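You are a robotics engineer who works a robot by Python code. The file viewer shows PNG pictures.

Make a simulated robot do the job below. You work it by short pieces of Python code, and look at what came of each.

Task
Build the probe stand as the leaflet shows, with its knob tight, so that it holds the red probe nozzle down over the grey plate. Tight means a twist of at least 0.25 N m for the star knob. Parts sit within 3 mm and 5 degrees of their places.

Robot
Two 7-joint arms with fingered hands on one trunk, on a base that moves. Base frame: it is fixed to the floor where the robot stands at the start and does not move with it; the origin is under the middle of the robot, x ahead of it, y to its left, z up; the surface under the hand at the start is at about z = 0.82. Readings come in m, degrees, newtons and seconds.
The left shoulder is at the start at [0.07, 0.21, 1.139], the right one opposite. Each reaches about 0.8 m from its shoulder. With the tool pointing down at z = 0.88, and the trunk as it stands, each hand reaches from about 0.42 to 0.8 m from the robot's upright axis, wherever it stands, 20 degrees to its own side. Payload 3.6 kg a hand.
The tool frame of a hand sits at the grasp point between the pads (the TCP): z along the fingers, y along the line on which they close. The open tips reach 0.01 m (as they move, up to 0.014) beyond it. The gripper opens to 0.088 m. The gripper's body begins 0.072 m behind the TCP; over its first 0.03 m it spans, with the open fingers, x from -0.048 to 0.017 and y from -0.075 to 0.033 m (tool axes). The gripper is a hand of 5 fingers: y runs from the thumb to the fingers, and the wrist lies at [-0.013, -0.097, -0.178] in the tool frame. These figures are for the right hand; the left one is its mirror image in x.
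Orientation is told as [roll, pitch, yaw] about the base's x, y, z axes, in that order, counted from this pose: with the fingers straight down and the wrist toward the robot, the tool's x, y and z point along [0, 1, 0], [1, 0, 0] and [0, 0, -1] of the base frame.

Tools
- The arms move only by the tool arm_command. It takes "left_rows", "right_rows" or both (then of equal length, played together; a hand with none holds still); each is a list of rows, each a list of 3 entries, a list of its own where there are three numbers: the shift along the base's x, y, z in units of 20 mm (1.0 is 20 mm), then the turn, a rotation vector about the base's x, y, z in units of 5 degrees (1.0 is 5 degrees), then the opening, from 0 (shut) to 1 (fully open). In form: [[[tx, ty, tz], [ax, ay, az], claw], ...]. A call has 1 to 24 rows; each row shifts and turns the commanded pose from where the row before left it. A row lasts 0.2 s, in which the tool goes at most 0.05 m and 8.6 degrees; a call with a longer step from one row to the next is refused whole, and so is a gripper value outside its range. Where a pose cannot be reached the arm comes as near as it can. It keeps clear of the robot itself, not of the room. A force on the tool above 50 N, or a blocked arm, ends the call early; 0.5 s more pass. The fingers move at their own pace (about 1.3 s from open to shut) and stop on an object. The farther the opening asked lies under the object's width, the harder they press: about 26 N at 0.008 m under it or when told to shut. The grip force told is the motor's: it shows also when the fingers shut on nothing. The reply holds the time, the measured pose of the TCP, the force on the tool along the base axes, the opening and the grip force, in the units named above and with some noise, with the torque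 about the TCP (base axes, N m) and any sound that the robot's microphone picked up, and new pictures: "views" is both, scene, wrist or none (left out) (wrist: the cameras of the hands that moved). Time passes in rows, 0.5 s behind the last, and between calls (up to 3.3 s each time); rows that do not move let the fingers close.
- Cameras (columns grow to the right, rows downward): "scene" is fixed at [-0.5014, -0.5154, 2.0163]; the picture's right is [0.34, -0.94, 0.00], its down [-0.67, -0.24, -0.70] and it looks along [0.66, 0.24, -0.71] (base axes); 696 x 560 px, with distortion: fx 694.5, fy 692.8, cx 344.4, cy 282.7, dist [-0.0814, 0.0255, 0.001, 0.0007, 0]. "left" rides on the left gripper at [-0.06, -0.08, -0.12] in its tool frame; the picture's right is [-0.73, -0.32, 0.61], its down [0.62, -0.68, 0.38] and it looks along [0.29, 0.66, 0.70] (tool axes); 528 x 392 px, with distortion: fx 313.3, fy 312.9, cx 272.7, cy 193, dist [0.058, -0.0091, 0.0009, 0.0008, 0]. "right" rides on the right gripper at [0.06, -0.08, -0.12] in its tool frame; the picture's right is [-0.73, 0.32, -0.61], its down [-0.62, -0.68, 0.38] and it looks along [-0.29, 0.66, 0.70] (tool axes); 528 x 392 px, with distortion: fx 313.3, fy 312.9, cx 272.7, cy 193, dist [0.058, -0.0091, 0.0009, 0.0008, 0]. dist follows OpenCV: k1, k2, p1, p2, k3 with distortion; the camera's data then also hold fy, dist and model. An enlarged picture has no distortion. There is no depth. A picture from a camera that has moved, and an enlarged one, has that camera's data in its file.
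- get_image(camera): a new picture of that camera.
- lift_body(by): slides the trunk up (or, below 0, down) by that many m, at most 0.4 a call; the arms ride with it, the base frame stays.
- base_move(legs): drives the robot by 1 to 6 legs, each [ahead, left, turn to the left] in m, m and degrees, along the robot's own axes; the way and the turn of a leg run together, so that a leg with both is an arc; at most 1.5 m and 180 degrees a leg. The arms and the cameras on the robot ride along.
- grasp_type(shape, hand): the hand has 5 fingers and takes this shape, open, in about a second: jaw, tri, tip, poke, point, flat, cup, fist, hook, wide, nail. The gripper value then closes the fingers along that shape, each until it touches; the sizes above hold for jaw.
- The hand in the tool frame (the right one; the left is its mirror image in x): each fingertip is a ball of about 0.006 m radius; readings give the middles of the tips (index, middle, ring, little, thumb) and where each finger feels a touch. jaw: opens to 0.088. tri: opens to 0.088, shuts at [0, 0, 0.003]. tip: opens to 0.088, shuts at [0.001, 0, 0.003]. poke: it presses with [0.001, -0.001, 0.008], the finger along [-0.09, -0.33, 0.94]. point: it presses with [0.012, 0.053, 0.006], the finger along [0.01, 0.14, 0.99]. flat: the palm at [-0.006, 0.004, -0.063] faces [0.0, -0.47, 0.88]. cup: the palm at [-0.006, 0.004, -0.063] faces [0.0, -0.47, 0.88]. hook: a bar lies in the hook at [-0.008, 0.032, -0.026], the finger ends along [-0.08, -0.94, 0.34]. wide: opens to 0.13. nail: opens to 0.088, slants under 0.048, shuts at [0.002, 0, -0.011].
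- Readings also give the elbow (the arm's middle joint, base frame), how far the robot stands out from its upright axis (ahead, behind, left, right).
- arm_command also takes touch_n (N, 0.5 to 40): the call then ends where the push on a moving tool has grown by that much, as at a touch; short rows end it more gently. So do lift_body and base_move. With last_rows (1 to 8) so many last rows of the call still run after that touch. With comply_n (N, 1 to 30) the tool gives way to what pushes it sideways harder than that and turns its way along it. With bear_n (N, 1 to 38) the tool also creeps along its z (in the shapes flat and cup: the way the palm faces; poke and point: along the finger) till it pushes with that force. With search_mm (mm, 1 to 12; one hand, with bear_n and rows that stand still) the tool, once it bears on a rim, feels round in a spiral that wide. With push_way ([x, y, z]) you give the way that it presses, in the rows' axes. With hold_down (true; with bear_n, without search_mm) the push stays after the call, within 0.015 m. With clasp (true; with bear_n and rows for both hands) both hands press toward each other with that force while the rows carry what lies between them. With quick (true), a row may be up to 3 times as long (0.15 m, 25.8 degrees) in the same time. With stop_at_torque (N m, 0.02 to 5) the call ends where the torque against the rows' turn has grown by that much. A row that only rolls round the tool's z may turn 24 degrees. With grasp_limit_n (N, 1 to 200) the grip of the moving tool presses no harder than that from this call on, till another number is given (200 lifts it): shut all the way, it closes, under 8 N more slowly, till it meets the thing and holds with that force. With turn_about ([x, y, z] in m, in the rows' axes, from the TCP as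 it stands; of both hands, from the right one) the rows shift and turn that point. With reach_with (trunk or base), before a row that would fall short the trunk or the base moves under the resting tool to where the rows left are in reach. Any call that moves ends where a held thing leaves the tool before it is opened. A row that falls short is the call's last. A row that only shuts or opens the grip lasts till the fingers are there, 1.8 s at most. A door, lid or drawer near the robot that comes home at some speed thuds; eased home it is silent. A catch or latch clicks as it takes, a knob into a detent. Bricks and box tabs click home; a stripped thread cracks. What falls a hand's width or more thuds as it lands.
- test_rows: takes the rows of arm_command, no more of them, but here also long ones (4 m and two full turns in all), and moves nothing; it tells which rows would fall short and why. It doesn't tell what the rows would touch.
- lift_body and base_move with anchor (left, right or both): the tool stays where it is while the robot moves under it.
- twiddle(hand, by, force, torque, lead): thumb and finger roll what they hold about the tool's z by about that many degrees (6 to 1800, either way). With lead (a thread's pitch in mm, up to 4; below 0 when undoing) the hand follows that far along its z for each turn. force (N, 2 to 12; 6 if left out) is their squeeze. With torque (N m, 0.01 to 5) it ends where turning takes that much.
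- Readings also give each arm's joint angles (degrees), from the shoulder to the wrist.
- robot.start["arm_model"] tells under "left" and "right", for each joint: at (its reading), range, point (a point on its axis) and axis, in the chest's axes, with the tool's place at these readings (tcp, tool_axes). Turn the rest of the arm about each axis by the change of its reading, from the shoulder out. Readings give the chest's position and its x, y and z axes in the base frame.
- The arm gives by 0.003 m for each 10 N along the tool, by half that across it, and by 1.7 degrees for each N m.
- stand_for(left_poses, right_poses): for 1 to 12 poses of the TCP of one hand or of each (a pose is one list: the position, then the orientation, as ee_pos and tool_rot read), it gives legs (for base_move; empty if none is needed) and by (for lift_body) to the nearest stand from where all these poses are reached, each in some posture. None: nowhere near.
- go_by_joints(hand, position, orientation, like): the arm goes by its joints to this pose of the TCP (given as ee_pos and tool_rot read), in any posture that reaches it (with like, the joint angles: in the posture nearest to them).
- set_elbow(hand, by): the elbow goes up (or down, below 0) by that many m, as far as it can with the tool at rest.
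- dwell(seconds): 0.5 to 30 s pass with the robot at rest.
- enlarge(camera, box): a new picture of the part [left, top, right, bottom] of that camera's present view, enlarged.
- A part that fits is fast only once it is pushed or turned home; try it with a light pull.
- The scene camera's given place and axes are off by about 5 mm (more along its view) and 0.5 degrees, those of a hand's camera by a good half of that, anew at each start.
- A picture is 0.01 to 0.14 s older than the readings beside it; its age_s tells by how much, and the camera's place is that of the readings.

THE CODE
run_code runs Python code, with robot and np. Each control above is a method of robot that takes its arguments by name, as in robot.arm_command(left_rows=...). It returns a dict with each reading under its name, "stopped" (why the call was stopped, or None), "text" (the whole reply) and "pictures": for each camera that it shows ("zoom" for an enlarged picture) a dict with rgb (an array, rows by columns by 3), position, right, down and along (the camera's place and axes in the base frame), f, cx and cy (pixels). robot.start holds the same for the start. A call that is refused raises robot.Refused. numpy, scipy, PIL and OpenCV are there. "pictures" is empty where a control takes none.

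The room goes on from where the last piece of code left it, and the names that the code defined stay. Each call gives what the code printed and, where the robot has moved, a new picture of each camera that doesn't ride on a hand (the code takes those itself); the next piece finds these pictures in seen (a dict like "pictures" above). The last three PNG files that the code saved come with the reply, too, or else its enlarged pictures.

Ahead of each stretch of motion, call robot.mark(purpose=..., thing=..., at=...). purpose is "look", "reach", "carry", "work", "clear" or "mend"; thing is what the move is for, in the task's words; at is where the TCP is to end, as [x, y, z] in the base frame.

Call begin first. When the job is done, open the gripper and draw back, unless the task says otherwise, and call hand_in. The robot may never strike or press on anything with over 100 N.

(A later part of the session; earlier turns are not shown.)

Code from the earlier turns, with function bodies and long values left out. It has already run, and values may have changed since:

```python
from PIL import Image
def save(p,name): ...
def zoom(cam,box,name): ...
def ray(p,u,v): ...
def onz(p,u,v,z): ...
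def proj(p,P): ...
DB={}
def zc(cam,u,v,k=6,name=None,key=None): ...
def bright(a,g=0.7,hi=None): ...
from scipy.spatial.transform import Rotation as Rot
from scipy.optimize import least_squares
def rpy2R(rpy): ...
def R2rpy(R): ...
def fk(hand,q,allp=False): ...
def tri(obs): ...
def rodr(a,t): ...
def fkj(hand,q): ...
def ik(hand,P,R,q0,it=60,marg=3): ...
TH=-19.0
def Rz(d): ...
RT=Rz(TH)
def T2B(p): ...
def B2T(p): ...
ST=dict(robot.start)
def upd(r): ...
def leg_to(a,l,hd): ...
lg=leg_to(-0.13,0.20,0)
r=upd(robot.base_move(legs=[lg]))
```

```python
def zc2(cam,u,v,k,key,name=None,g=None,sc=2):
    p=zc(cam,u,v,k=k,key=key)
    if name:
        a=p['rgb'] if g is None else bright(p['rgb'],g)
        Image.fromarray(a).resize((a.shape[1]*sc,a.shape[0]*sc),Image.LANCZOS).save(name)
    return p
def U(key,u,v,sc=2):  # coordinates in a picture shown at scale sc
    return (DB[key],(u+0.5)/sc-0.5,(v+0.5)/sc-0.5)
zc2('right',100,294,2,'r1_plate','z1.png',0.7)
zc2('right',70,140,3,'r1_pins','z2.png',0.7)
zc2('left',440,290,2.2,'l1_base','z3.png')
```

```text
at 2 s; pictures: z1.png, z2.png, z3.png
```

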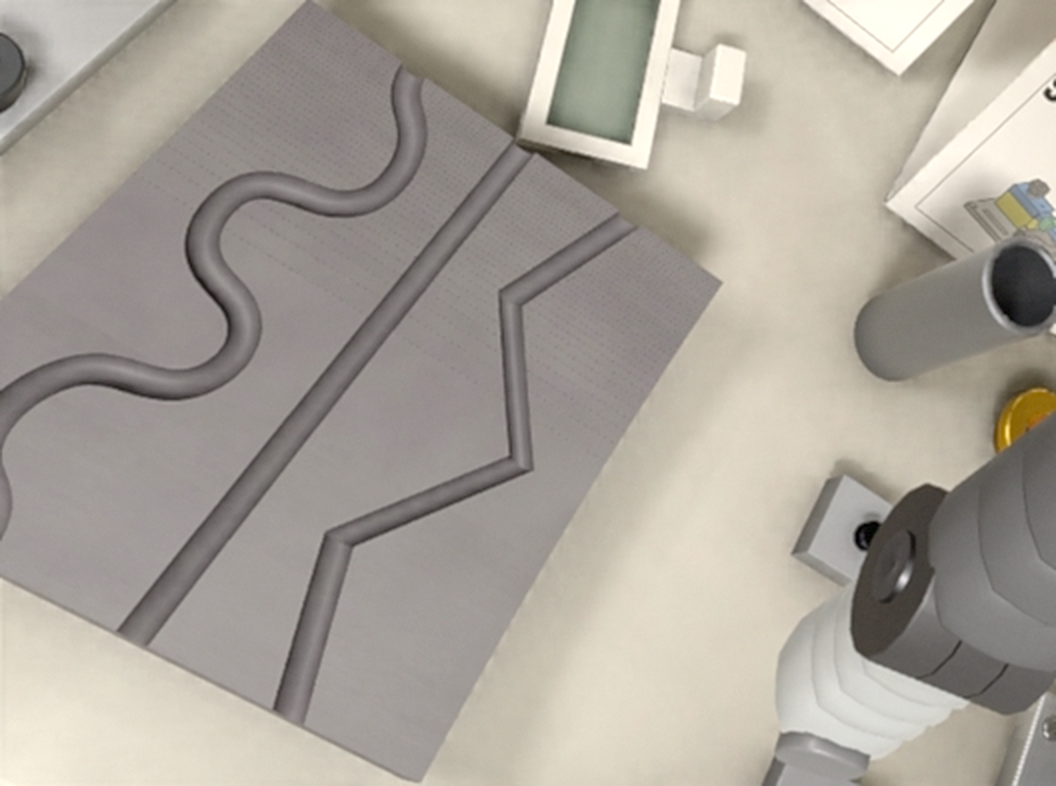

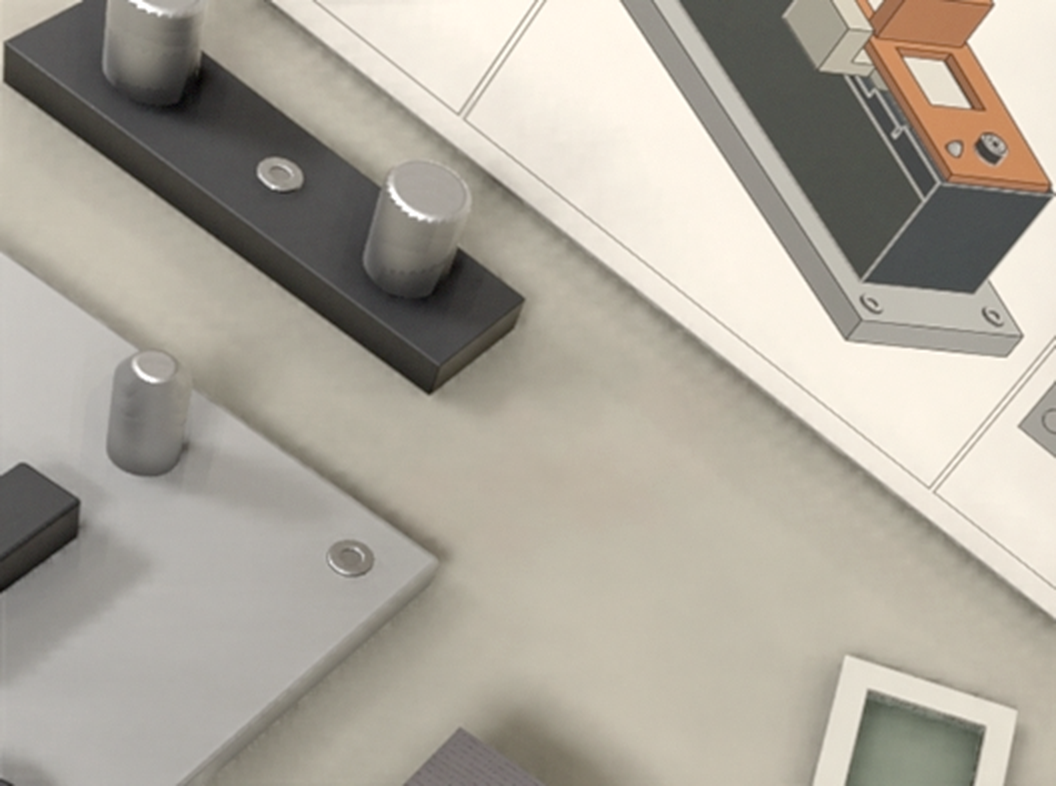

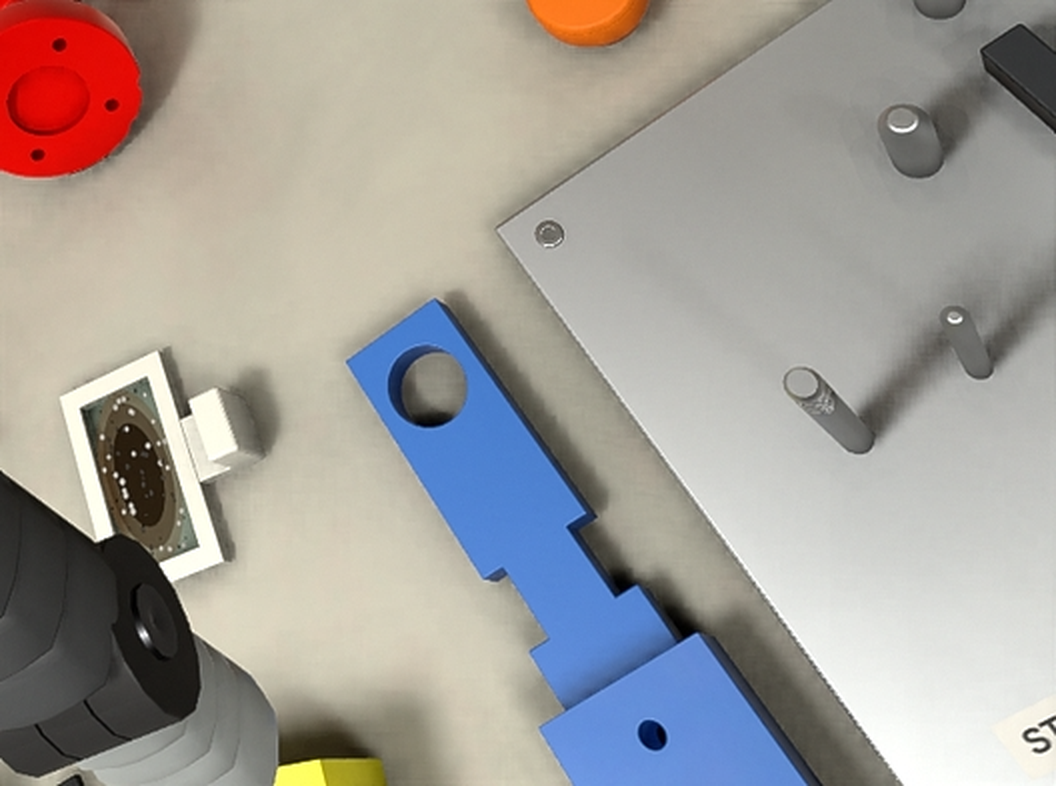

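```python
def show(key,name,g=None,sc=2):
    a=DB[key]['rgb']; a=a if g is None else bright(a,g)
    Image.fromarray(a).resize((int(a.shape[1]*sc),int(a.shape[0]*sc)),Image.LANCZOS).save(name)
show('s0_pins','z1.png',0.8,1.5)
show('l0_base','z2.png')
zc2('left',450,160,3,'l1_pins','z3.png')
```

```text
at 2 s; pictures: z1.png, z2.png, z3.png
```

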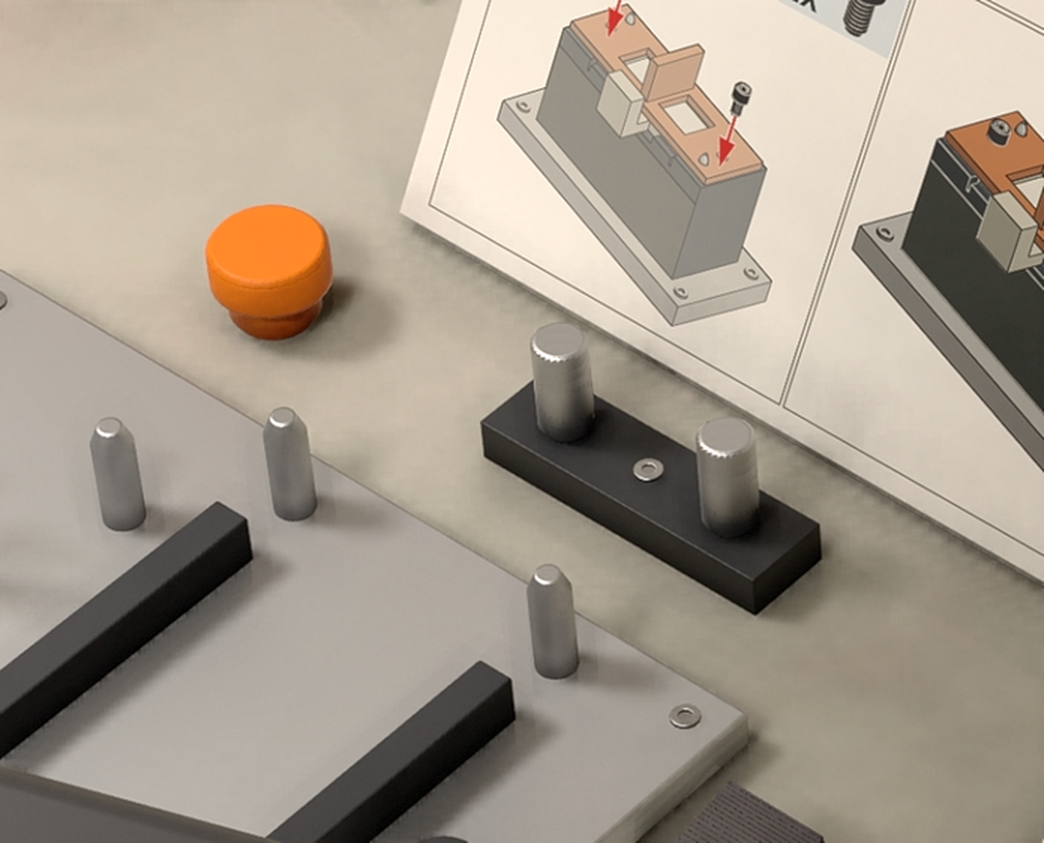

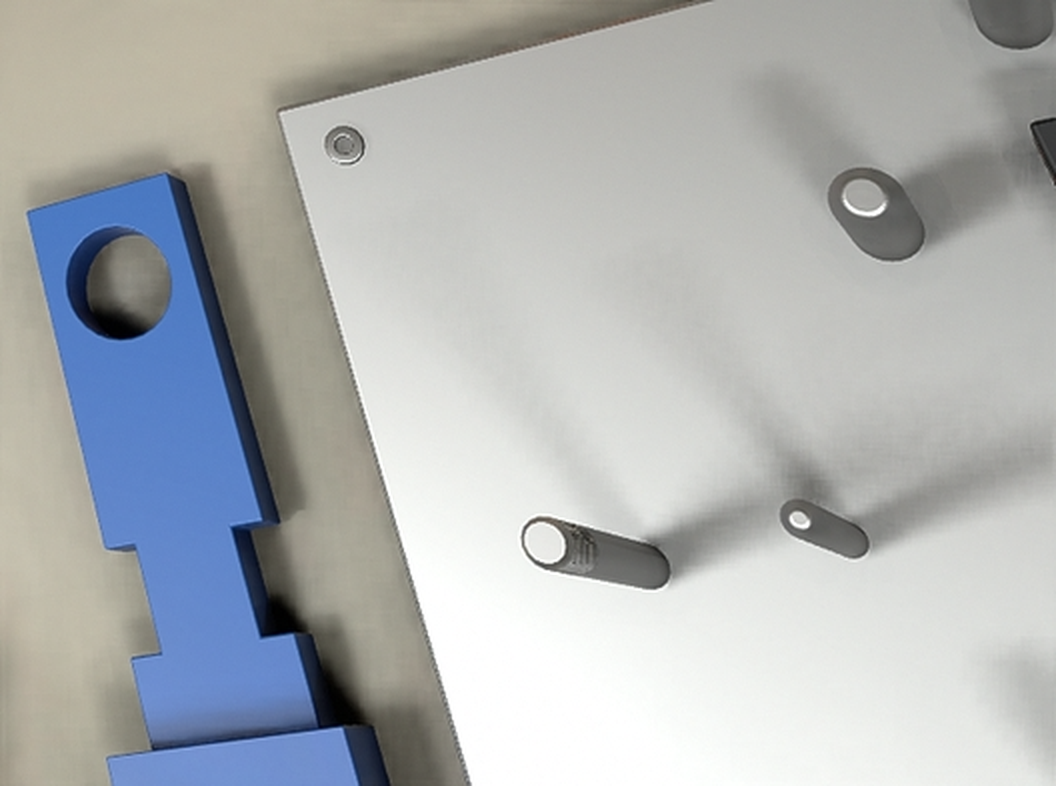

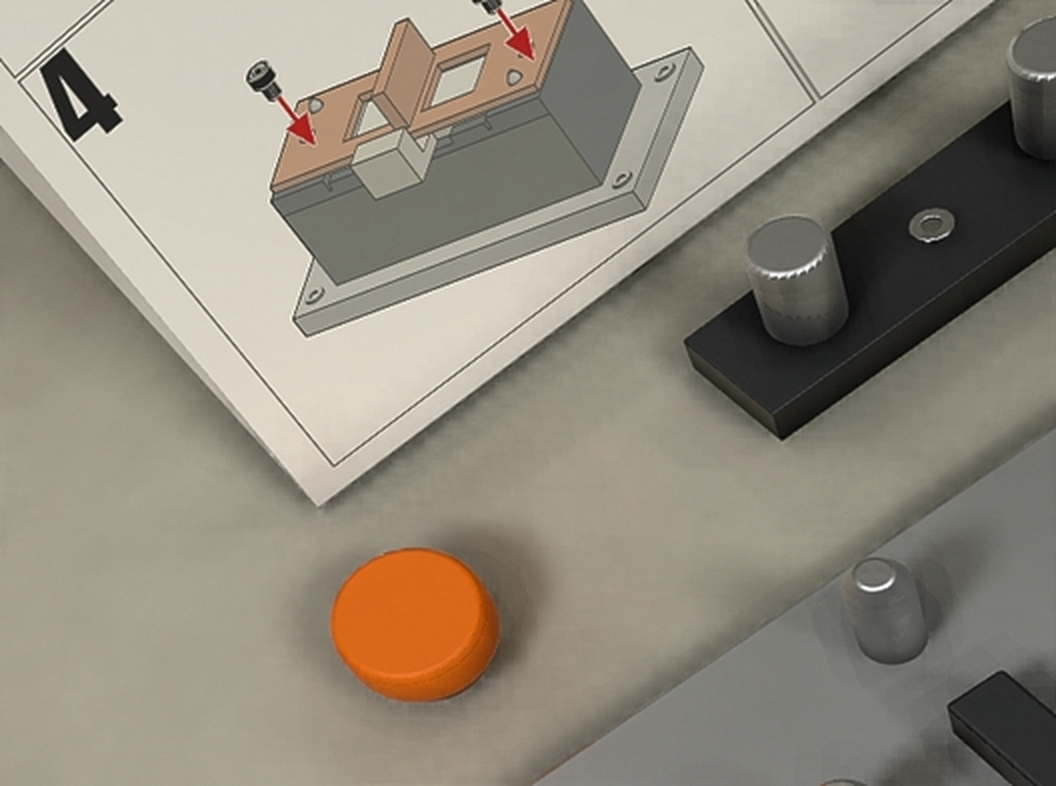

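```python
show('s0_baseR','z1.png',0.7,1.5)
zc2('left',305,205,4,'l1_probe','z2.png')
zc2('right',290,320,3,'r1_knob','z3.png',0.7)
```

```text
at 2 s; pictures: z1.png, z2.png, z3.png
```

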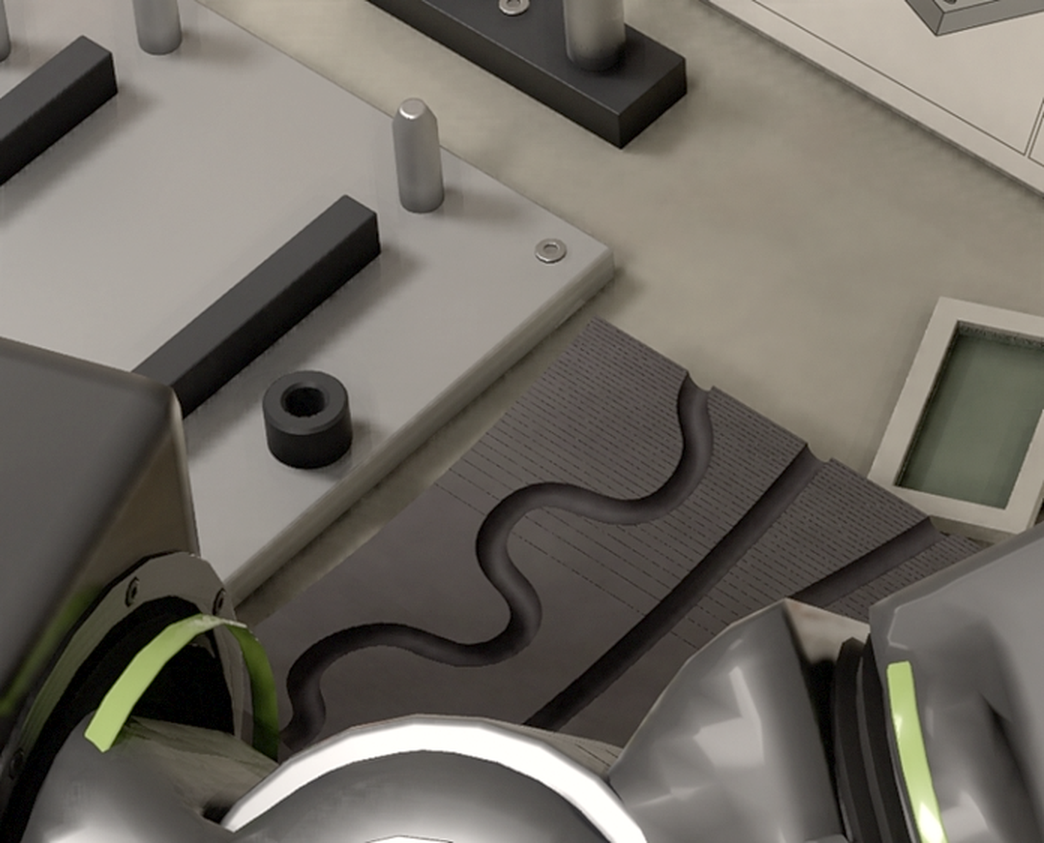

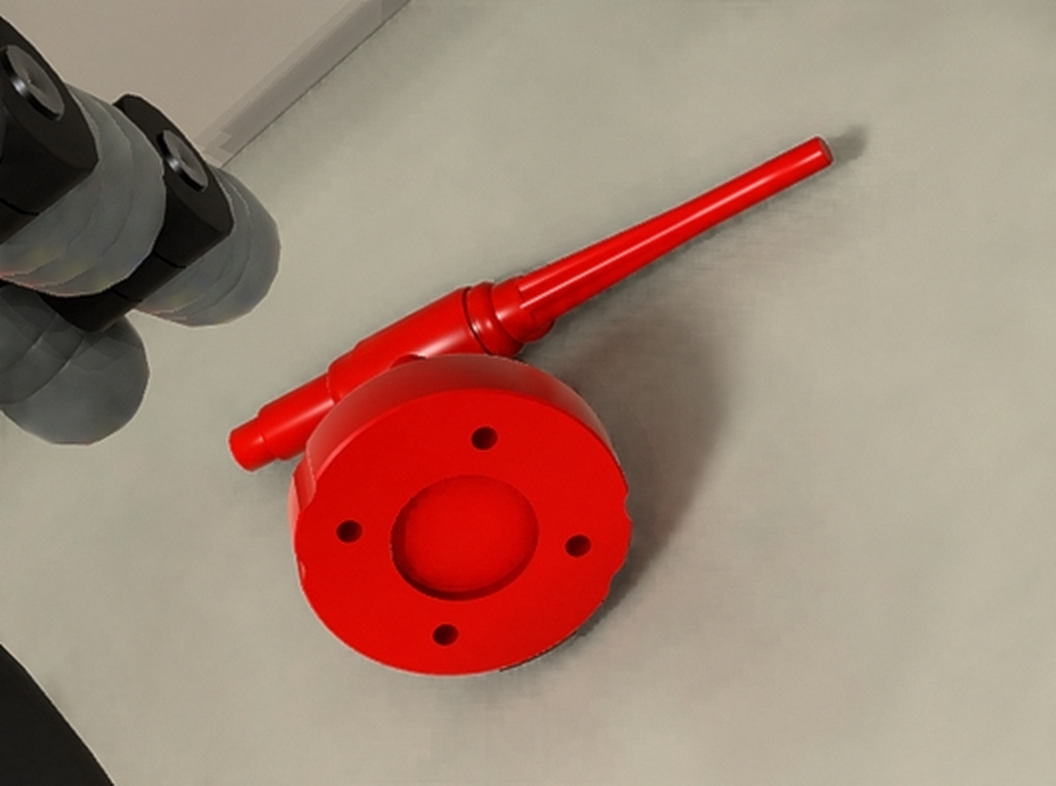

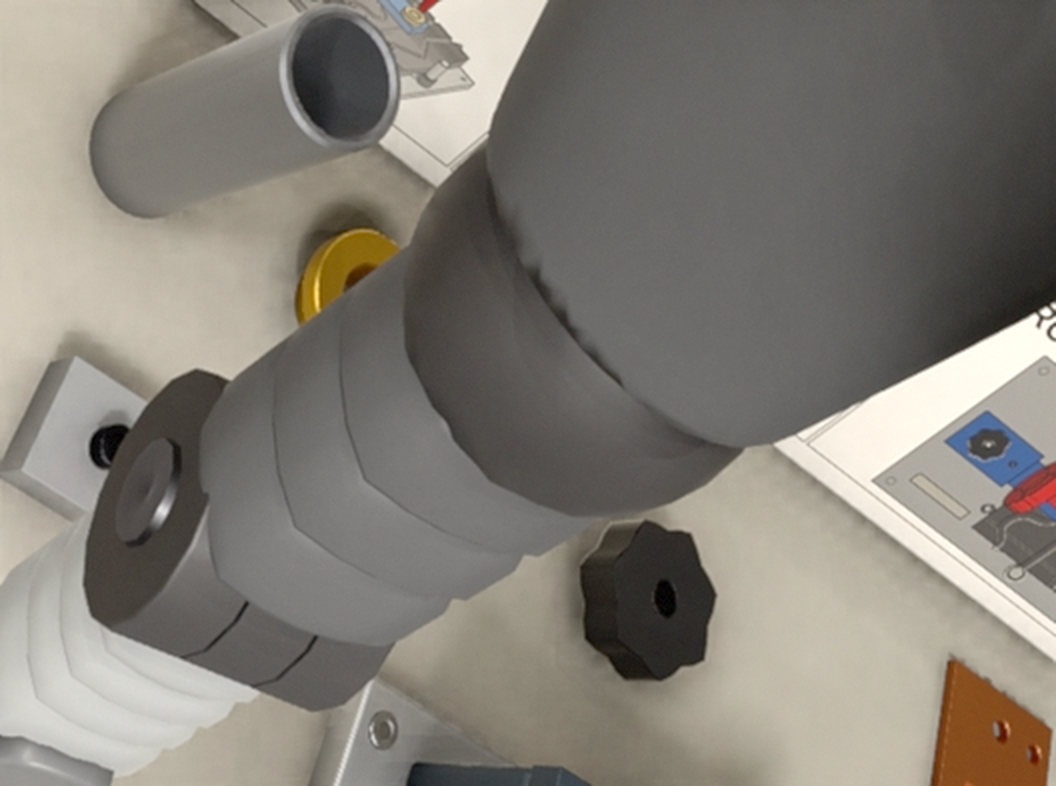

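```python
OBS={}
def add(key,sc,**pts):
    for n,(u,v) in pts.items():
        OBS.setdefault(n,{})[key]=((u+0.5)/sc-0.5,(v+0.5)/sc-0.5)
add('s1_base',1,sFL=(328,31),sNL=(64,225),sNR=(451,483),stud=(217,33.5),post=(272,92),pL1=(240,215),pL2=(394,100),pB1=(489,95),bushN=(317,363),bushR=(576,341))
add('s1_block',1,stud=(609,254),post=(675,324),armFL=(623,177),armFR=(682,208),headFL=(415,298),headFR=(499,346),armH2=(431,341))
add('s0_pins',1.5,pL2=(108,425),pB1=(282,415),pB2=(547,572),sFR=(685,716),hs=(648,469),pinA=(558,341),pinB=(725,436),lfBL=(429,205),lfM=(782,405),hNR=(753,578),hNL=(481,421),hFR=(820,523),plFL=(730,783))
add('s0_baseR',1.5,glass=(940,297))
add('l0_base',2,sFL=(345,145),stud=(545,542),post=(799,519),pL2=(864,195),armFL=(27,212),armFR=(167,173),headFL=(106,757),headFR=(358,726))
add('l1_base',2,sFL=(549,234),stud=(802,383),post=(954,316),pL2=(902,118),armFL=(346,361),armFR=(436,298),headFL=(540,728),headFR=(696,632),armH2=(652,735))
add('l1_pins',2,pB1=(874,573),pinA=(788,245),hs=(931,224),lfBL=(334,465),lfM=(815,101),hNL=(776,413))
add('r1_pins',2,pB2=(153,366),sFR=(350,557),hs=(280,174),pinB=(427,187),hNR=(436,367),hFR=(524,298),hNL=(4,43),lfM=(464,117),plFL=(461,728),glass=(847,657))
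add('r1_plate',2,plFR=(722,283)); add('s1_tube',1,plFR=(174,254),tube=(369,208))
add('r1_knob',2,tube=(340,76))
add('s0_probe',1,fh1=(422,335),fh2=(404,403),fh3=(350,367),fh4=(368,298))
add('l0_probe',1,fh1=(213,227),fh2=(241,271),fh3=(185,288),fh4=(156,246))
add('l1_probe',2,fh1=(484,438),fh2=(578,545),fh3=(446,634),fh4=(349,531))
CAL={c:np.zeros(6) for c in 'slr'}
def camR(p):
    M=np.array([p['right'],p['down'],p['along']],float).T
    u,s,vt=np.linalg.svd(M); return u@vt
def cor(key,cal=None,ex=None):
    p=DB[key]; c=(cal or CAL)[key[0].lower()]
    R=camR(p); pos=np.array(p['position'])+R@c[:3]; R=R@Rot.from_rotvec(c[3:]).as_matrix()
    if ex is not None: pos=pos+ex[:3]; R=Rot.from_rotvec(ex[3:]).as_matrix()@R
    q=dict(p); q.update(position=pos,right=R[:,0],down=R[:,1],along=R[:,2]); return q
def grp(key): return key.split('_')[0].lower()
EX={}
def C(key): return cor(key,ex=EX.get(grp(key)))
PT={}
def ba(verbose=True):
    names=[n for n in OBS if len({('s' if k[0] in 'sS' else grp(k)) for k in OBS[n]})>1]
    keys=sorted({k for n in names for k in OBS[n]}); gs=sorted({grp(k) for k in keys if k[0] not in 'sS'})
    X0=np.array([tri([(C(k),*uv) for k,uv in OBS[n].items()])[0] for n in names])
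    idx={k:([i for i,n in enumerate(names) if k in OBS[n]],np.array([OBS[n][k] for n in names if k in OBS[n]])) for k in keys}
    ng=len(gs)
    def un(x): return {c:x[6*i:6*i+6] for i,c in enumerate('slr')},{g:x[18+6*i:24+6*i] for i,g in enumerate(gs)},x[18+6*ng:].reshape(-1,3)
    def f(x):
        cal,ex,X=un(x); r=[]
        for k in keys:
            ii,uv=idx[k]; r.append(((proj(cor(k,cal,ex.get(grp(k))),X[ii])-uv)/0.8).ravel())
        r.append(cal['s']/np.r_[.005,.005,.01,[np.radians(.5)]*3])
        for c in 'lr': r.append(cal[c]/np.r_[[.003]*3,[np.radians(.3)]*3])
        for g in gs: r.append(ex[g]/np.r_[[.0003]*3,[np.radians(.06)]*3])
        return np.concatenate(r)
    x0=np.r_[np.concatenate([CAL[c] for c in 'slr']),np.concatenate([EX.get(g,np.zeros(6)) for g in gs]),X0.ravel()]
    s=least_squares(f,x0,loss='soft_l1',f_scale=2,x_scale=1e-3,max_nfev=30)
    cal,ex,X=un(s.x); CAL.update(cal); EX.update(ex)
    cov=np.linalg.inv(s.jac.T@s.jac); sd=np.sqrt(np.diag(cov))
    for c in 'slr': print(c,(CAL[c][:3]*1000).round(1),np.degrees(CAL[c][3:]).round(2))
    for i,n in enumerate(names):
        PT[n]=X[i]
        if verbose is True or (verbose and n in verbose): print(f'{n:7}',B2T(X[i]).round(4),'sd',(1000*sd[18+6*ng+3*i:21+6*ng+3*i]).round(1),[round(float(np.linalg.norm(proj(C(k),X[i])[0]-uv)),1) for k,uv in OBS[n].items()])
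    print('cost',s.cost,len(s.fun),'max ex',max(np.abs(e[:3]).max() for e in ex.values()),np.degrees(max(np.abs(e[3:]).max() for e in ex.values())))
ba()
```

```text
s [-0.9  3.9 -4.7] [-0.36 -0.    0.13]
l [-1.7 -5.2 -0.5] [ 0.14 -0.04 -0.03]
r [-0.3 -0.9  4.4] [-0.12  0.09  0.02]
sFL     [0.4877 0.4063 0.8319] sd [2.  1.9 4. ] [0.1, 0.2, 0.1]
stud    [0.3995 0.3748 0.9119] sd [1.8 1.8 3.5] [0.2, 0.1, 0.1, 0.3]
post    [0.3995 0.3407 0.8936] sd [1.9 1.8 3.5] [0.3, 0.4, 0.4, 0.6]
pL2     [0.4498 0.3153 0.8661] sd [1.9 1.8 3.6] [1.3, 0.9, 0.3, 0.4]
pB1     [0.4819 0.282  0.8656] sd [1.9 1.9 3.6] [0.8, 0.6, 0.0]
armFL   [0.4902 0.4831 0.83  ] sd [2.1 2.  4.1] [0.5, 0.3, 0.7]
armFR   [0.491  0.4467 0.8316] sd [2.1 2.  4. ] [0.2, 0.4, 0.5]
headFL  [0.3765 0.4861 0.8392] sd [2.  2.1 3.9] [0.2, 0.9, 1.0]
headFR  [0.3779 0.4346 0.8408] sd [2.  2.  3.9] [0.3, 3.7, 3.5]
armH2   [0.3634 0.4609 0.839 ] sd [2.  2.1 3.9] [0.1, 0.0]
pB2     [0.4821 0.1862 0.8657] sd [2.3 2.  4. ] [0.9, 0.7]
sFR     [0.4896 0.1465 0.8311] sd [2.3 2.1 4. ] [0.1, 0.1]
hs      [0.5509 0.2145 0.8343] sd [2.1 2.1 3.8] [0.3, 0.1, 0.2]
pinA    [0.5502 0.2442 0.8653] sd [2.  2.  3.7] [0.2, 0.1]
pinB    [0.5529 0.186  0.8625] sd [2.4 2.1 4. ] [0.5, 0.5]
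lfBL    [0.5953 0.339  0.8306] sd [2.3 1.9 4. ] [0.3, 0.3]
lfM     [0.5963 0.2053 0.83  ] sd [2.2 2.1 3.9] [0.5, 0.4, 0.9]
hNR     [0.537  0.1647 0.8335] sd [2.4 2.2 4.1] [1.3, 1.4]
hNL     [0.5364 0.2637 0.8336] sd [2.1 2.  3.8] [0.6, 0.4, 0.2]
hFR     [0.5657 0.1652 0.8323] sd [2.4 2.2 4. ] [0.3, 0.3]
plFL    [0.4613 0.1038 0.8577] sd [2.3 2.2 3.9] [0.7, 0.6]
glass   [0.5449 0.0589 0.8252] sd [2.4 2.5 4. ] [0.4, 0.5]
plFR    [ 0.462  -0.0467  0.8573] sd [2.5 2.7 3.8] [0.4, 0.3]
tube    [ 0.4988 -0.123   0.9095] sd [2.6 3.  3.6] [0.3, 0.4]
fh1     [0.6312 0.5046 0.8739] sd [2.8 2.  4.2] [0.1, 0.3, 0.2]
fh2     [0.6175 0.5079 0.8417] sd [2.7 2.1 4.4] [0.1, 0.1, 0.1]
fh3     [0.6187 0.5437 0.8442] sd [2.9 2.2 4.5] [0.3, 0.7, 0.4]
fh4     [0.6326 0.5404 0.8767] sd [3.  2.2 4.4] [0.3, 0.5, 0.5]
cost 31.233541270446718 186 max ex 0.0002371645966513445 0.04484606151196705
at 2 s; pictures: none, as the robot has not moved
```

```python
def Z(key,u,v,z,sc=1): return B2T(onz(C(key),(u+.5)/sc-.5,(v+.5)/sc-.5,z))
def vert(key,top,bot,zb,sc=1):
    b=onz(C(key),(bot[0]+.5)/sc-.5,(bot[1]+.5)/sc-.5,zb); o,d=ray(C(key),(top[0]+.5)/sc-.5,(top[1]+.5)/sc-.5)
    t=np.dot(b[:2]-o[:2],d[:2])/np.dot(d[:2],d[:2]); return B2T(np.r_[b[:2],o[2]+t*d[2]])
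for n,uv in dict(sNL=(64,225),sNR=(451,483)).items(): print(n,Z('s1_base',*uv,.8315))
print('pL1',Z('s1_base',240,215,.866))
for z in (.844,.846): print('bushN',Z('s1_base',317,363,z),'bushR',Z('s1_base',576,341,z))
print('rail2 near', vert('s1_base',(439,388),(440,410),.8305), Z('s1_base',420,376,.8445))
print('rail1 near', vert('s1_base',(292,293),(294,315),.8305), Z('s1_base',274,282,.8445))
print('rail far',vert('s0_pins',(511,679),(515,718),.8305,1.5),vert('s0_pins',(248,519),(253,556),.8305,1.5))
print('base corner',vert('s1_base',(453,513),(454,529),.82))
print('plate NL',vert('s1_base',(512,494),(513,521),.82))
print('plate FR',vert('s1_tube',(174,254),(174,283),.82))
for z in (.835,.84,.845,.85,.857): print(z,'plNR',Z('r1_plate',417,779,z,2),'plNL',Z('s1_base',512,494,z))
print('block',vert('s1_block',(173,262),(197,336),.82),vert('s1_block',(350,185),(369,260),.82))
for uv in [(126,196),(302,124),(350,185),(173,262),(219,199),(294,167)]: print(Z('s1_block',*uv,.868))
print('arm')
for uv in [(415,298),(499,346),(271,405),(351,458),(369,386),(431,341)]: print(Z('s1_block',*uv,.839))
print(Z('s1_block',617,217,.831))
zc2('scene',330,345,6,'s1_pl','z1.png',0.6,1.5);zc2('right',60,340,4,'r1_plN','z2.png',0.6,2);
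```

```text
sNL [0.3116 0.406  0.8315]
sNR [0.3129 0.1455 0.8315]
pL1 [0.3496 0.3154 0.866 ]
bushN [0.319  0.2359 0.844 ] bushR [0.4033 0.1522 0.844 ]
bushN [0.3179 0.2344 0.846 ] bushR [0.4021 0.1508 0.846 ]
rail2 near [0.3413 0.1809 0.8455] [0.3426 0.1928 0.8445]
rail1 near [0.3406 0.2767 0.8454] [0.3417 0.2885 0.8445]
rail far [0.4613 0.1815 0.8454] [0.4615 0.2782 0.8446]
base corner [0.3006 0.1333 0.8311]
plate NL [0.3205 0.1158 0.8387]
plate FR [ 0.4733 -0.0378  0.8402]
0.835 plNR [ 0.3129 -0.0517  0.835 ] plNL [0.3235 0.1173 0.835 ]
0.84 plNR [ 0.3127 -0.0505  0.84  ] plNL [0.3208 0.1141 0.84  ]
0.845 plNR [ 0.3124 -0.0493  0.845 ] plNL [0.3181 0.1108 0.845 ]
0.85 plNR [ 0.3121 -0.0481  0.85  ] plNL [0.3154 0.1075 0.85  ]
0.857 plNR [ 0.3117 -0.0464  0.857 ] plNL [0.3117 0.103  0.857 ]
block [0.3143 0.5588 0.8628] [0.3912 0.5386 0.8632]
[0.3251 0.6018 0.868 ]
[0.4017 0.58   0.868 ]
[0.3887 0.5333 0.868 ]
[0.3114 0.5534 0.868 ]
[0.3484 0.5696 0.868 ]
[0.3814 0.5608 0.868 ]
arm
[0.3766 0.4862 0.839 ]
[0.3791 0.4364 0.839 ]
[0.2971 0.4831 0.839 ]
[0.2976 0.4337 0.839 ]
[0.3296 0.4603 0.839 ]
[0.3634 0.4608 0.839 ]
[0.4698 0.4649 0.831 ]
Traceback (most recent call last):
  File "code16", line 21, in <module>
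    zc2('scene',330,345,6,'s1_pl','z1.png',0.6,1.5);zc2('right',60,340,4,'r1_plN','z2.png',0.6,2);
    ~~~^^^^^^^^^^^^^^^^^^^^^^^^^^^^^^^^^^^^^^^^^^^^
  File "code12", line 6, in zc2
    Image.fromarray(a).resize((a.shape[1]*sc,a.shape[0]*sc),Image.LANCZOS).save(name)
    ~~~~~~~~~~~~~~~~~~~~~~~~~^^^^^^^^^^^^^^^^^^^^^^^^^^^^^^^^^^^^^^^^^^^^^
TypeError: 'float' object cannot be interpreted as an integer
at 2 s; pictures: 043_zoom.png
```

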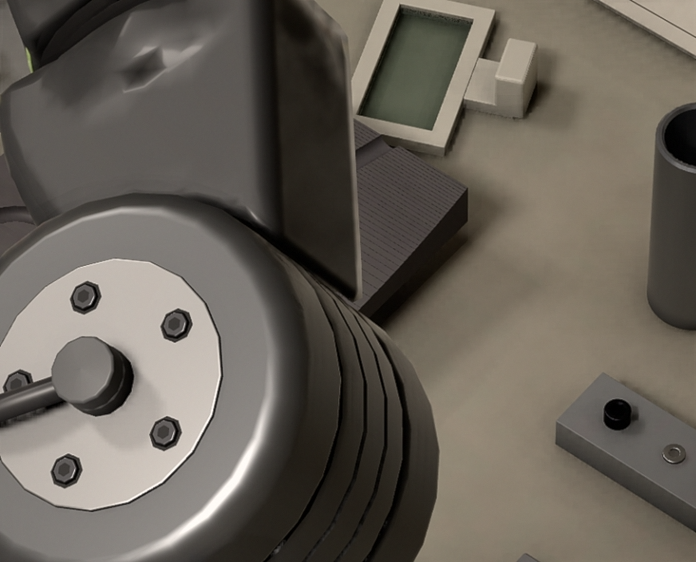

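```python
def zc2(cam,u,v,k,key,name=None,g=None,sc=2):
    p=zc(cam,u,v,k=k,key=key)
    if name: show(key,name,g,sc)
    return p
def chest():
    Rc=np.array(ST['chest axes'],float)
    h=ST['robot x, y, heading'][2]
    if np.abs(Rc[:,0]-Rz(h)[:,0]).sum()>np.abs(Rc[0]-Rz(h)[:,0]).sum(): Rc=Rc.T
    return np.array(ST['chest position']),Rc
def pose(h):  # bench axes
    return B2T(ST[h+'_ee_pos']), RT.T@rpy2R(ST[h+'_tool_rot'])
def toChest(P,R,dz=0,stand=None):
    c,Rc=chest()
    if stand is not None: c=T2B([stand[0]+.004,stand[1],c[2]]); Rc=Rz(TH+stand[2])
    return Rc.T@(T2B(P)-c-np.array([0,0,dz])),Rc.T@RT@R
for h in ('left','right'):
    c,Rc=chest(); p,R,_,_=fkj(h,ST[h+'_joint angles']); print(c+Rc@p,ST[h+'_ee_pos'])
f_t=np.array([0,.882,.471]); n_t=np.array([0,-.471,.882])
def flatR(h,inw=0,fw=0):
    s=1 if h=='right' else -1
    f=np.array([0,0,-1.]); n=np.array([0,s,0.]); M=np.array([np.cross(f,n),f,n]).T@np.linalg.inv(np.array([[1,0,0],f_t/np.linalg.norm(f_t),n_t/np.linalg.norm(n_t)]).T)
    return Rot.from_euler('y',-fw,degrees=True).as_matrix()@Rot.from_euler('x',s*inw,degrees=True).as_matrix()@M
def slerp(R1,R2,t): return Rot.from_rotvec(Rot.from_matrix(R2@R1.T).as_rotvec()*t).as_matrix()@R1
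def simpath(h,wps,q=None,dz=0,stand=None,start=None,n=8):
    q=np.array(ST[h+'_joint angles']) if q is None else q; P0,R0_=start or pose(h); out=[]
    for P,R in wps:
        worst=0
        for t in np.linspace(0,1,n+1)[1:]:
            q,e=ik(h,*toChest(P0+(np.array(P)-P0)*t,slerp(R0_,R,t),dz,stand),q,marg=1); worst=max(worst,e)
        print(h,np.round(P,3),'err',round(worst*1000,1),round(e*1000,1),q.round(0)); P0,R0_=np.array(P),R
    return q
tipf=np.array([-.008,.089,-.016])
for h,s in (('right',1),('left',-1)):
    R=flatR(h,8); tp=tipf*np.array([s,1,1]); print(R2rpy(R))
    simpath(h,[(np.array([a,l-s*.078,z])-R@tp,R) for a,l,z in [(.387,.0285,.92),(.387,.0285,.84),(.387,.0285,.87),(.40,.214,.87),(.40,.214,.845)]])
zc2('right',60,340,4,'r1_plN','z2.png',0.6,2);
zc2('scene',265,340,8,'s1_plNL','z1.png',0.6,1.5);
```

```text
[0.5093 0.2765 1.1572] [0.5134, 0.2752, 1.1557]
[ 0.3398 -0.1261  1.1423] [0.343, -0.1272, 1.142]
[ -0.      69.8972 -90.    ]
right [ 0.395 -0.004  0.998] err 0.1 0.0 [ 107.   59. -111.   91.  129.  -68.  112.]
right [ 0.395 -0.004  0.918] err 0.2 0.2 [  98.   58. -113.   90.  127.  -60.  107.]
right [ 0.395 -0.004  0.948] err 0.0 0.0 [ 101.   59. -113.   91.  128.  -63.  109.]
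right [0.408 0.182 0.948] err 0.0 0.0 [ 101.   35. -113.   91.  124.  -49.  131.]
right [0.408 0.182 0.923] err 0.0 0.0 [  98.   34. -114.   91.  123.  -47.  130.]
[ 0.     69.8972 90.    ]
left [0.395 0.061 0.998] err 0.2 0.1 [ 100.   12. -103.   81.  118.  -52.  150.]
left [0.395 0.061 0.918] err 0.1 0.1 [  93.   11. -107.   79.  113.  -45.  148.]
left [0.395 0.061 0.948] err 0.0 0.0 [  96.   11. -106.   80.  115.  -47.  149.]
left [0.408 0.246 0.948] err 0.0 0.0 [  95.   39. -105.   92.  118.  -54.  131.]
left [0.408 0.246 0.923] err 0.0 0.0 [  93.   39. -106.   91.  117.  -52.  130.]
at 2 s; pictures: z2.png, z1.png
```

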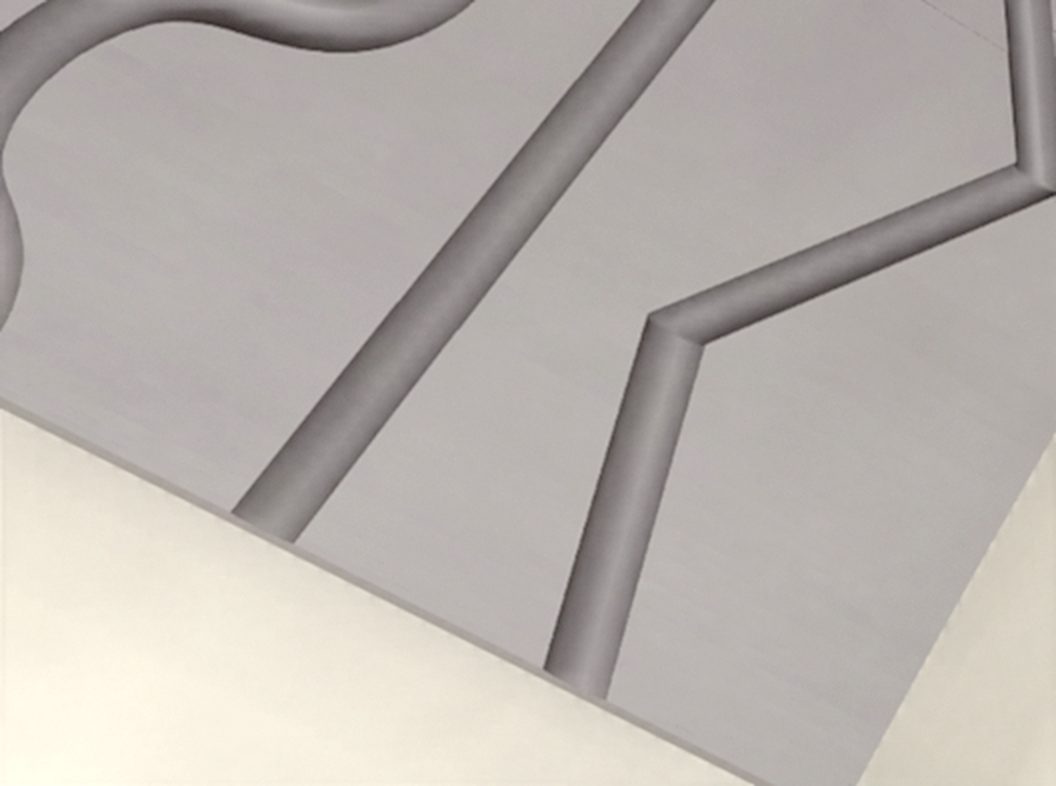

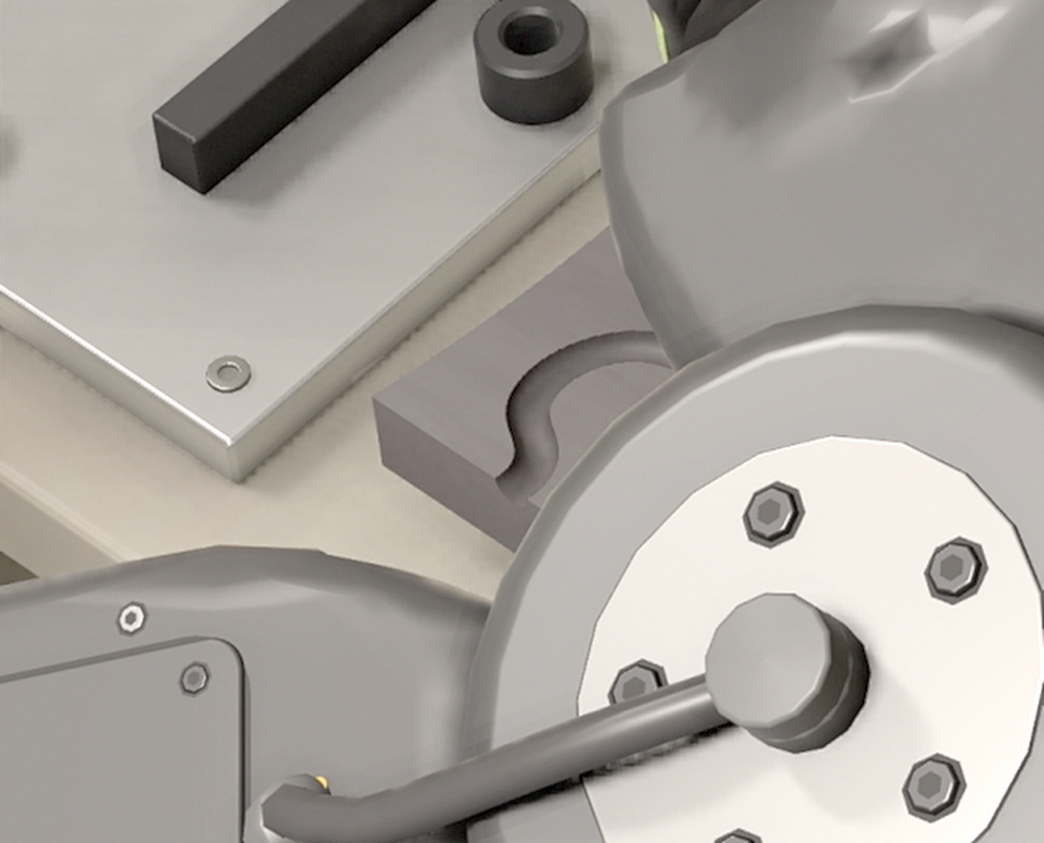

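```python
robot.mark(purpose='reach',thing='grey plate',at=list(map(float,T2B([.387,.0285,.92]))))
try:
    r=upd(robot.grasp_type(shape='flat',hand='both'))
except robot.Refused as e:
    print(e)
    upd(robot.grasp_type(shape='flat',hand='right')); r=upd(robot.grasp_type(shape='flat',hand='left'))
print(r['text'])
save(robot.get_image(camera='right')['pictures']['right'],'r.png')
zc2('scene',320,225,6,'s2_h','z1.png',0.6,1);
```

```text
no such shape or hand
clock: 4.0
left_ee_pos: [0.5127, 0.2743, 1.1559]
left_tool_rot: [-0.1, 0.1, -18.9]
left_force: [-0.5, -0.1, -0.4]
left_torque: [-0.02, -0.02, 0.0]
left_opening: 0.0001
left_grasp_force: 0.0
left_shape: flat
left_fingertips: [[-0.0103, 0.0786, -0.019], [0.0092, 0.0853, -0.0123], [0.0274, 0.079, -0.0169], [0.045, 0.0604, -0.0268], [-0.0422, 0.0416, -0.0377]]
left_joint angles: [125.6, 54.7, -98.5, 106.2, 86.5, -81.0, 51.8]
left_elbow: [0.3105, 0.5762, 1.2538]
right_ee_pos: [0.3441, -0.129, 1.1407]
right_tool_rot: [0.0, 0.1, -19.0]
right_force: [0.3, 0.8, 0.1]
right_torque: [0.0, -0.01, 0.01]
right_opening: 0.0002
right_grasp_force: 0.1
right_shape: flat
right_fingertips: [[0.0099, 0.0776, -0.0161], [-0.0086, 0.0886, -0.0162], [-0.0276, 0.0831, -0.021], [-0.0461, 0.0611, -0.0282], [0.0338, 0.0469, -0.0387]]
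right_joint angles: [127.5, 57.1, -100.3, 114.7, 86.1, -81.0, 58.0]
right_elbow: [0.0098, -0.2681, 1.25]
trunk travel left (down, up): [-0.675, 0.265]
robot x, y, heading: [-0.0571, 0.2331, -18.9]
stands out: [0.618, 0.267, 0.513, 0.521]
chest position: [-0.0533, 0.2306, 1.1384]
chest axes: [[0.946, -0.3241, -0.0026], [0.3241, 0.946, 0.0], [0.0024, -0.0008, 1.0]]
at 4 s; pictures: scene, r.png, z1.png
```

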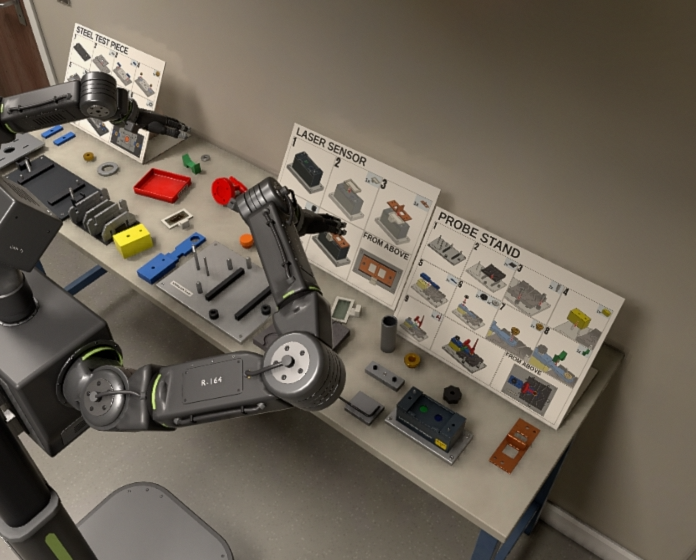

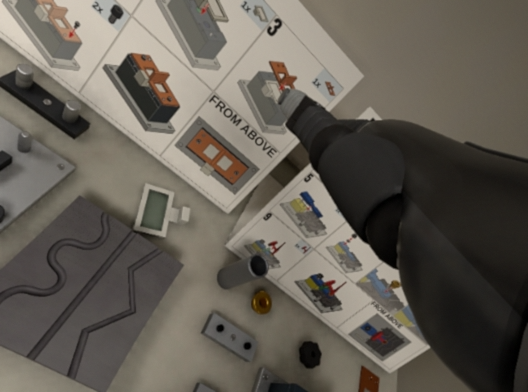

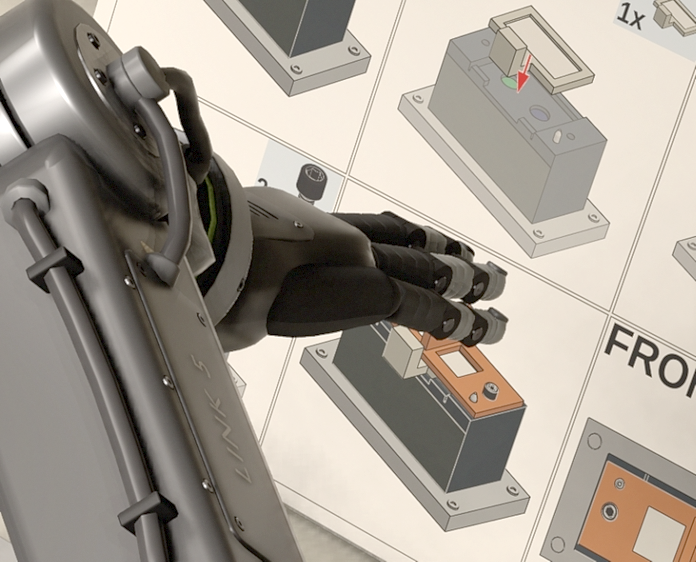

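```python
for i in range(3):
    p=robot.get_image(camera='right')['pictures']['right']; print(p['position'],p['along'],p['age_s'])
print(DB['R1']['position'],DB['R1']['along'],DB['r1_pins']['position'])
zc2('right',265,320,3,'r2_knob','z1.png',0.7)
zc2('right',70,140,3,'r2_pins','z2.png',0.7)
DB['L2']=robot.get_image(camera='left')['pictures']['left']; show('L2','z3.png')
print(DB['L2']['position'],DB['L1']['position'])
for h in ('left','right'):
    t=np.array(ST[h+'_fingertips']); print(np.c_[t[:,0],t@f_t,t@n_t])
```

```text
[ 0.2874 -0.0463  1.2604] [ 0.5252 -0.4865 -0.6981] 0.04
[ 0.2874 -0.0463  1.2604] [ 0.5252 -0.4865 -0.6981] 0.04
[ 0.2874 -0.0463  1.2604] [ 0.5252 -0.4865 -0.6981] 0.04
[ 0.2878 -0.0447  1.2627] [ 0.5267 -0.487  -0.6967] [ 0.2878 -0.0447  1.2627]
[0.4177 0.243  1.2759] [0.4185 0.2457 1.2761]
[[-0.0103  0.0604 -0.0538]
 [ 0.0092  0.0694 -0.051 ]
 [ 0.0274  0.0617 -0.0521]
 [ 0.045   0.0407 -0.0521]
 [-0.0422  0.0189 -0.0528]]
[[ 0.0099  0.0609 -0.0507]
 [-0.0086  0.0705 -0.056 ]
 [-0.0276  0.0634 -0.0577]
 [-0.0461  0.0406 -0.0537]
 [ 0.0338  0.0231 -0.0562]]
at 4 s; pictures: z1.png, z2.png, z3.png
```

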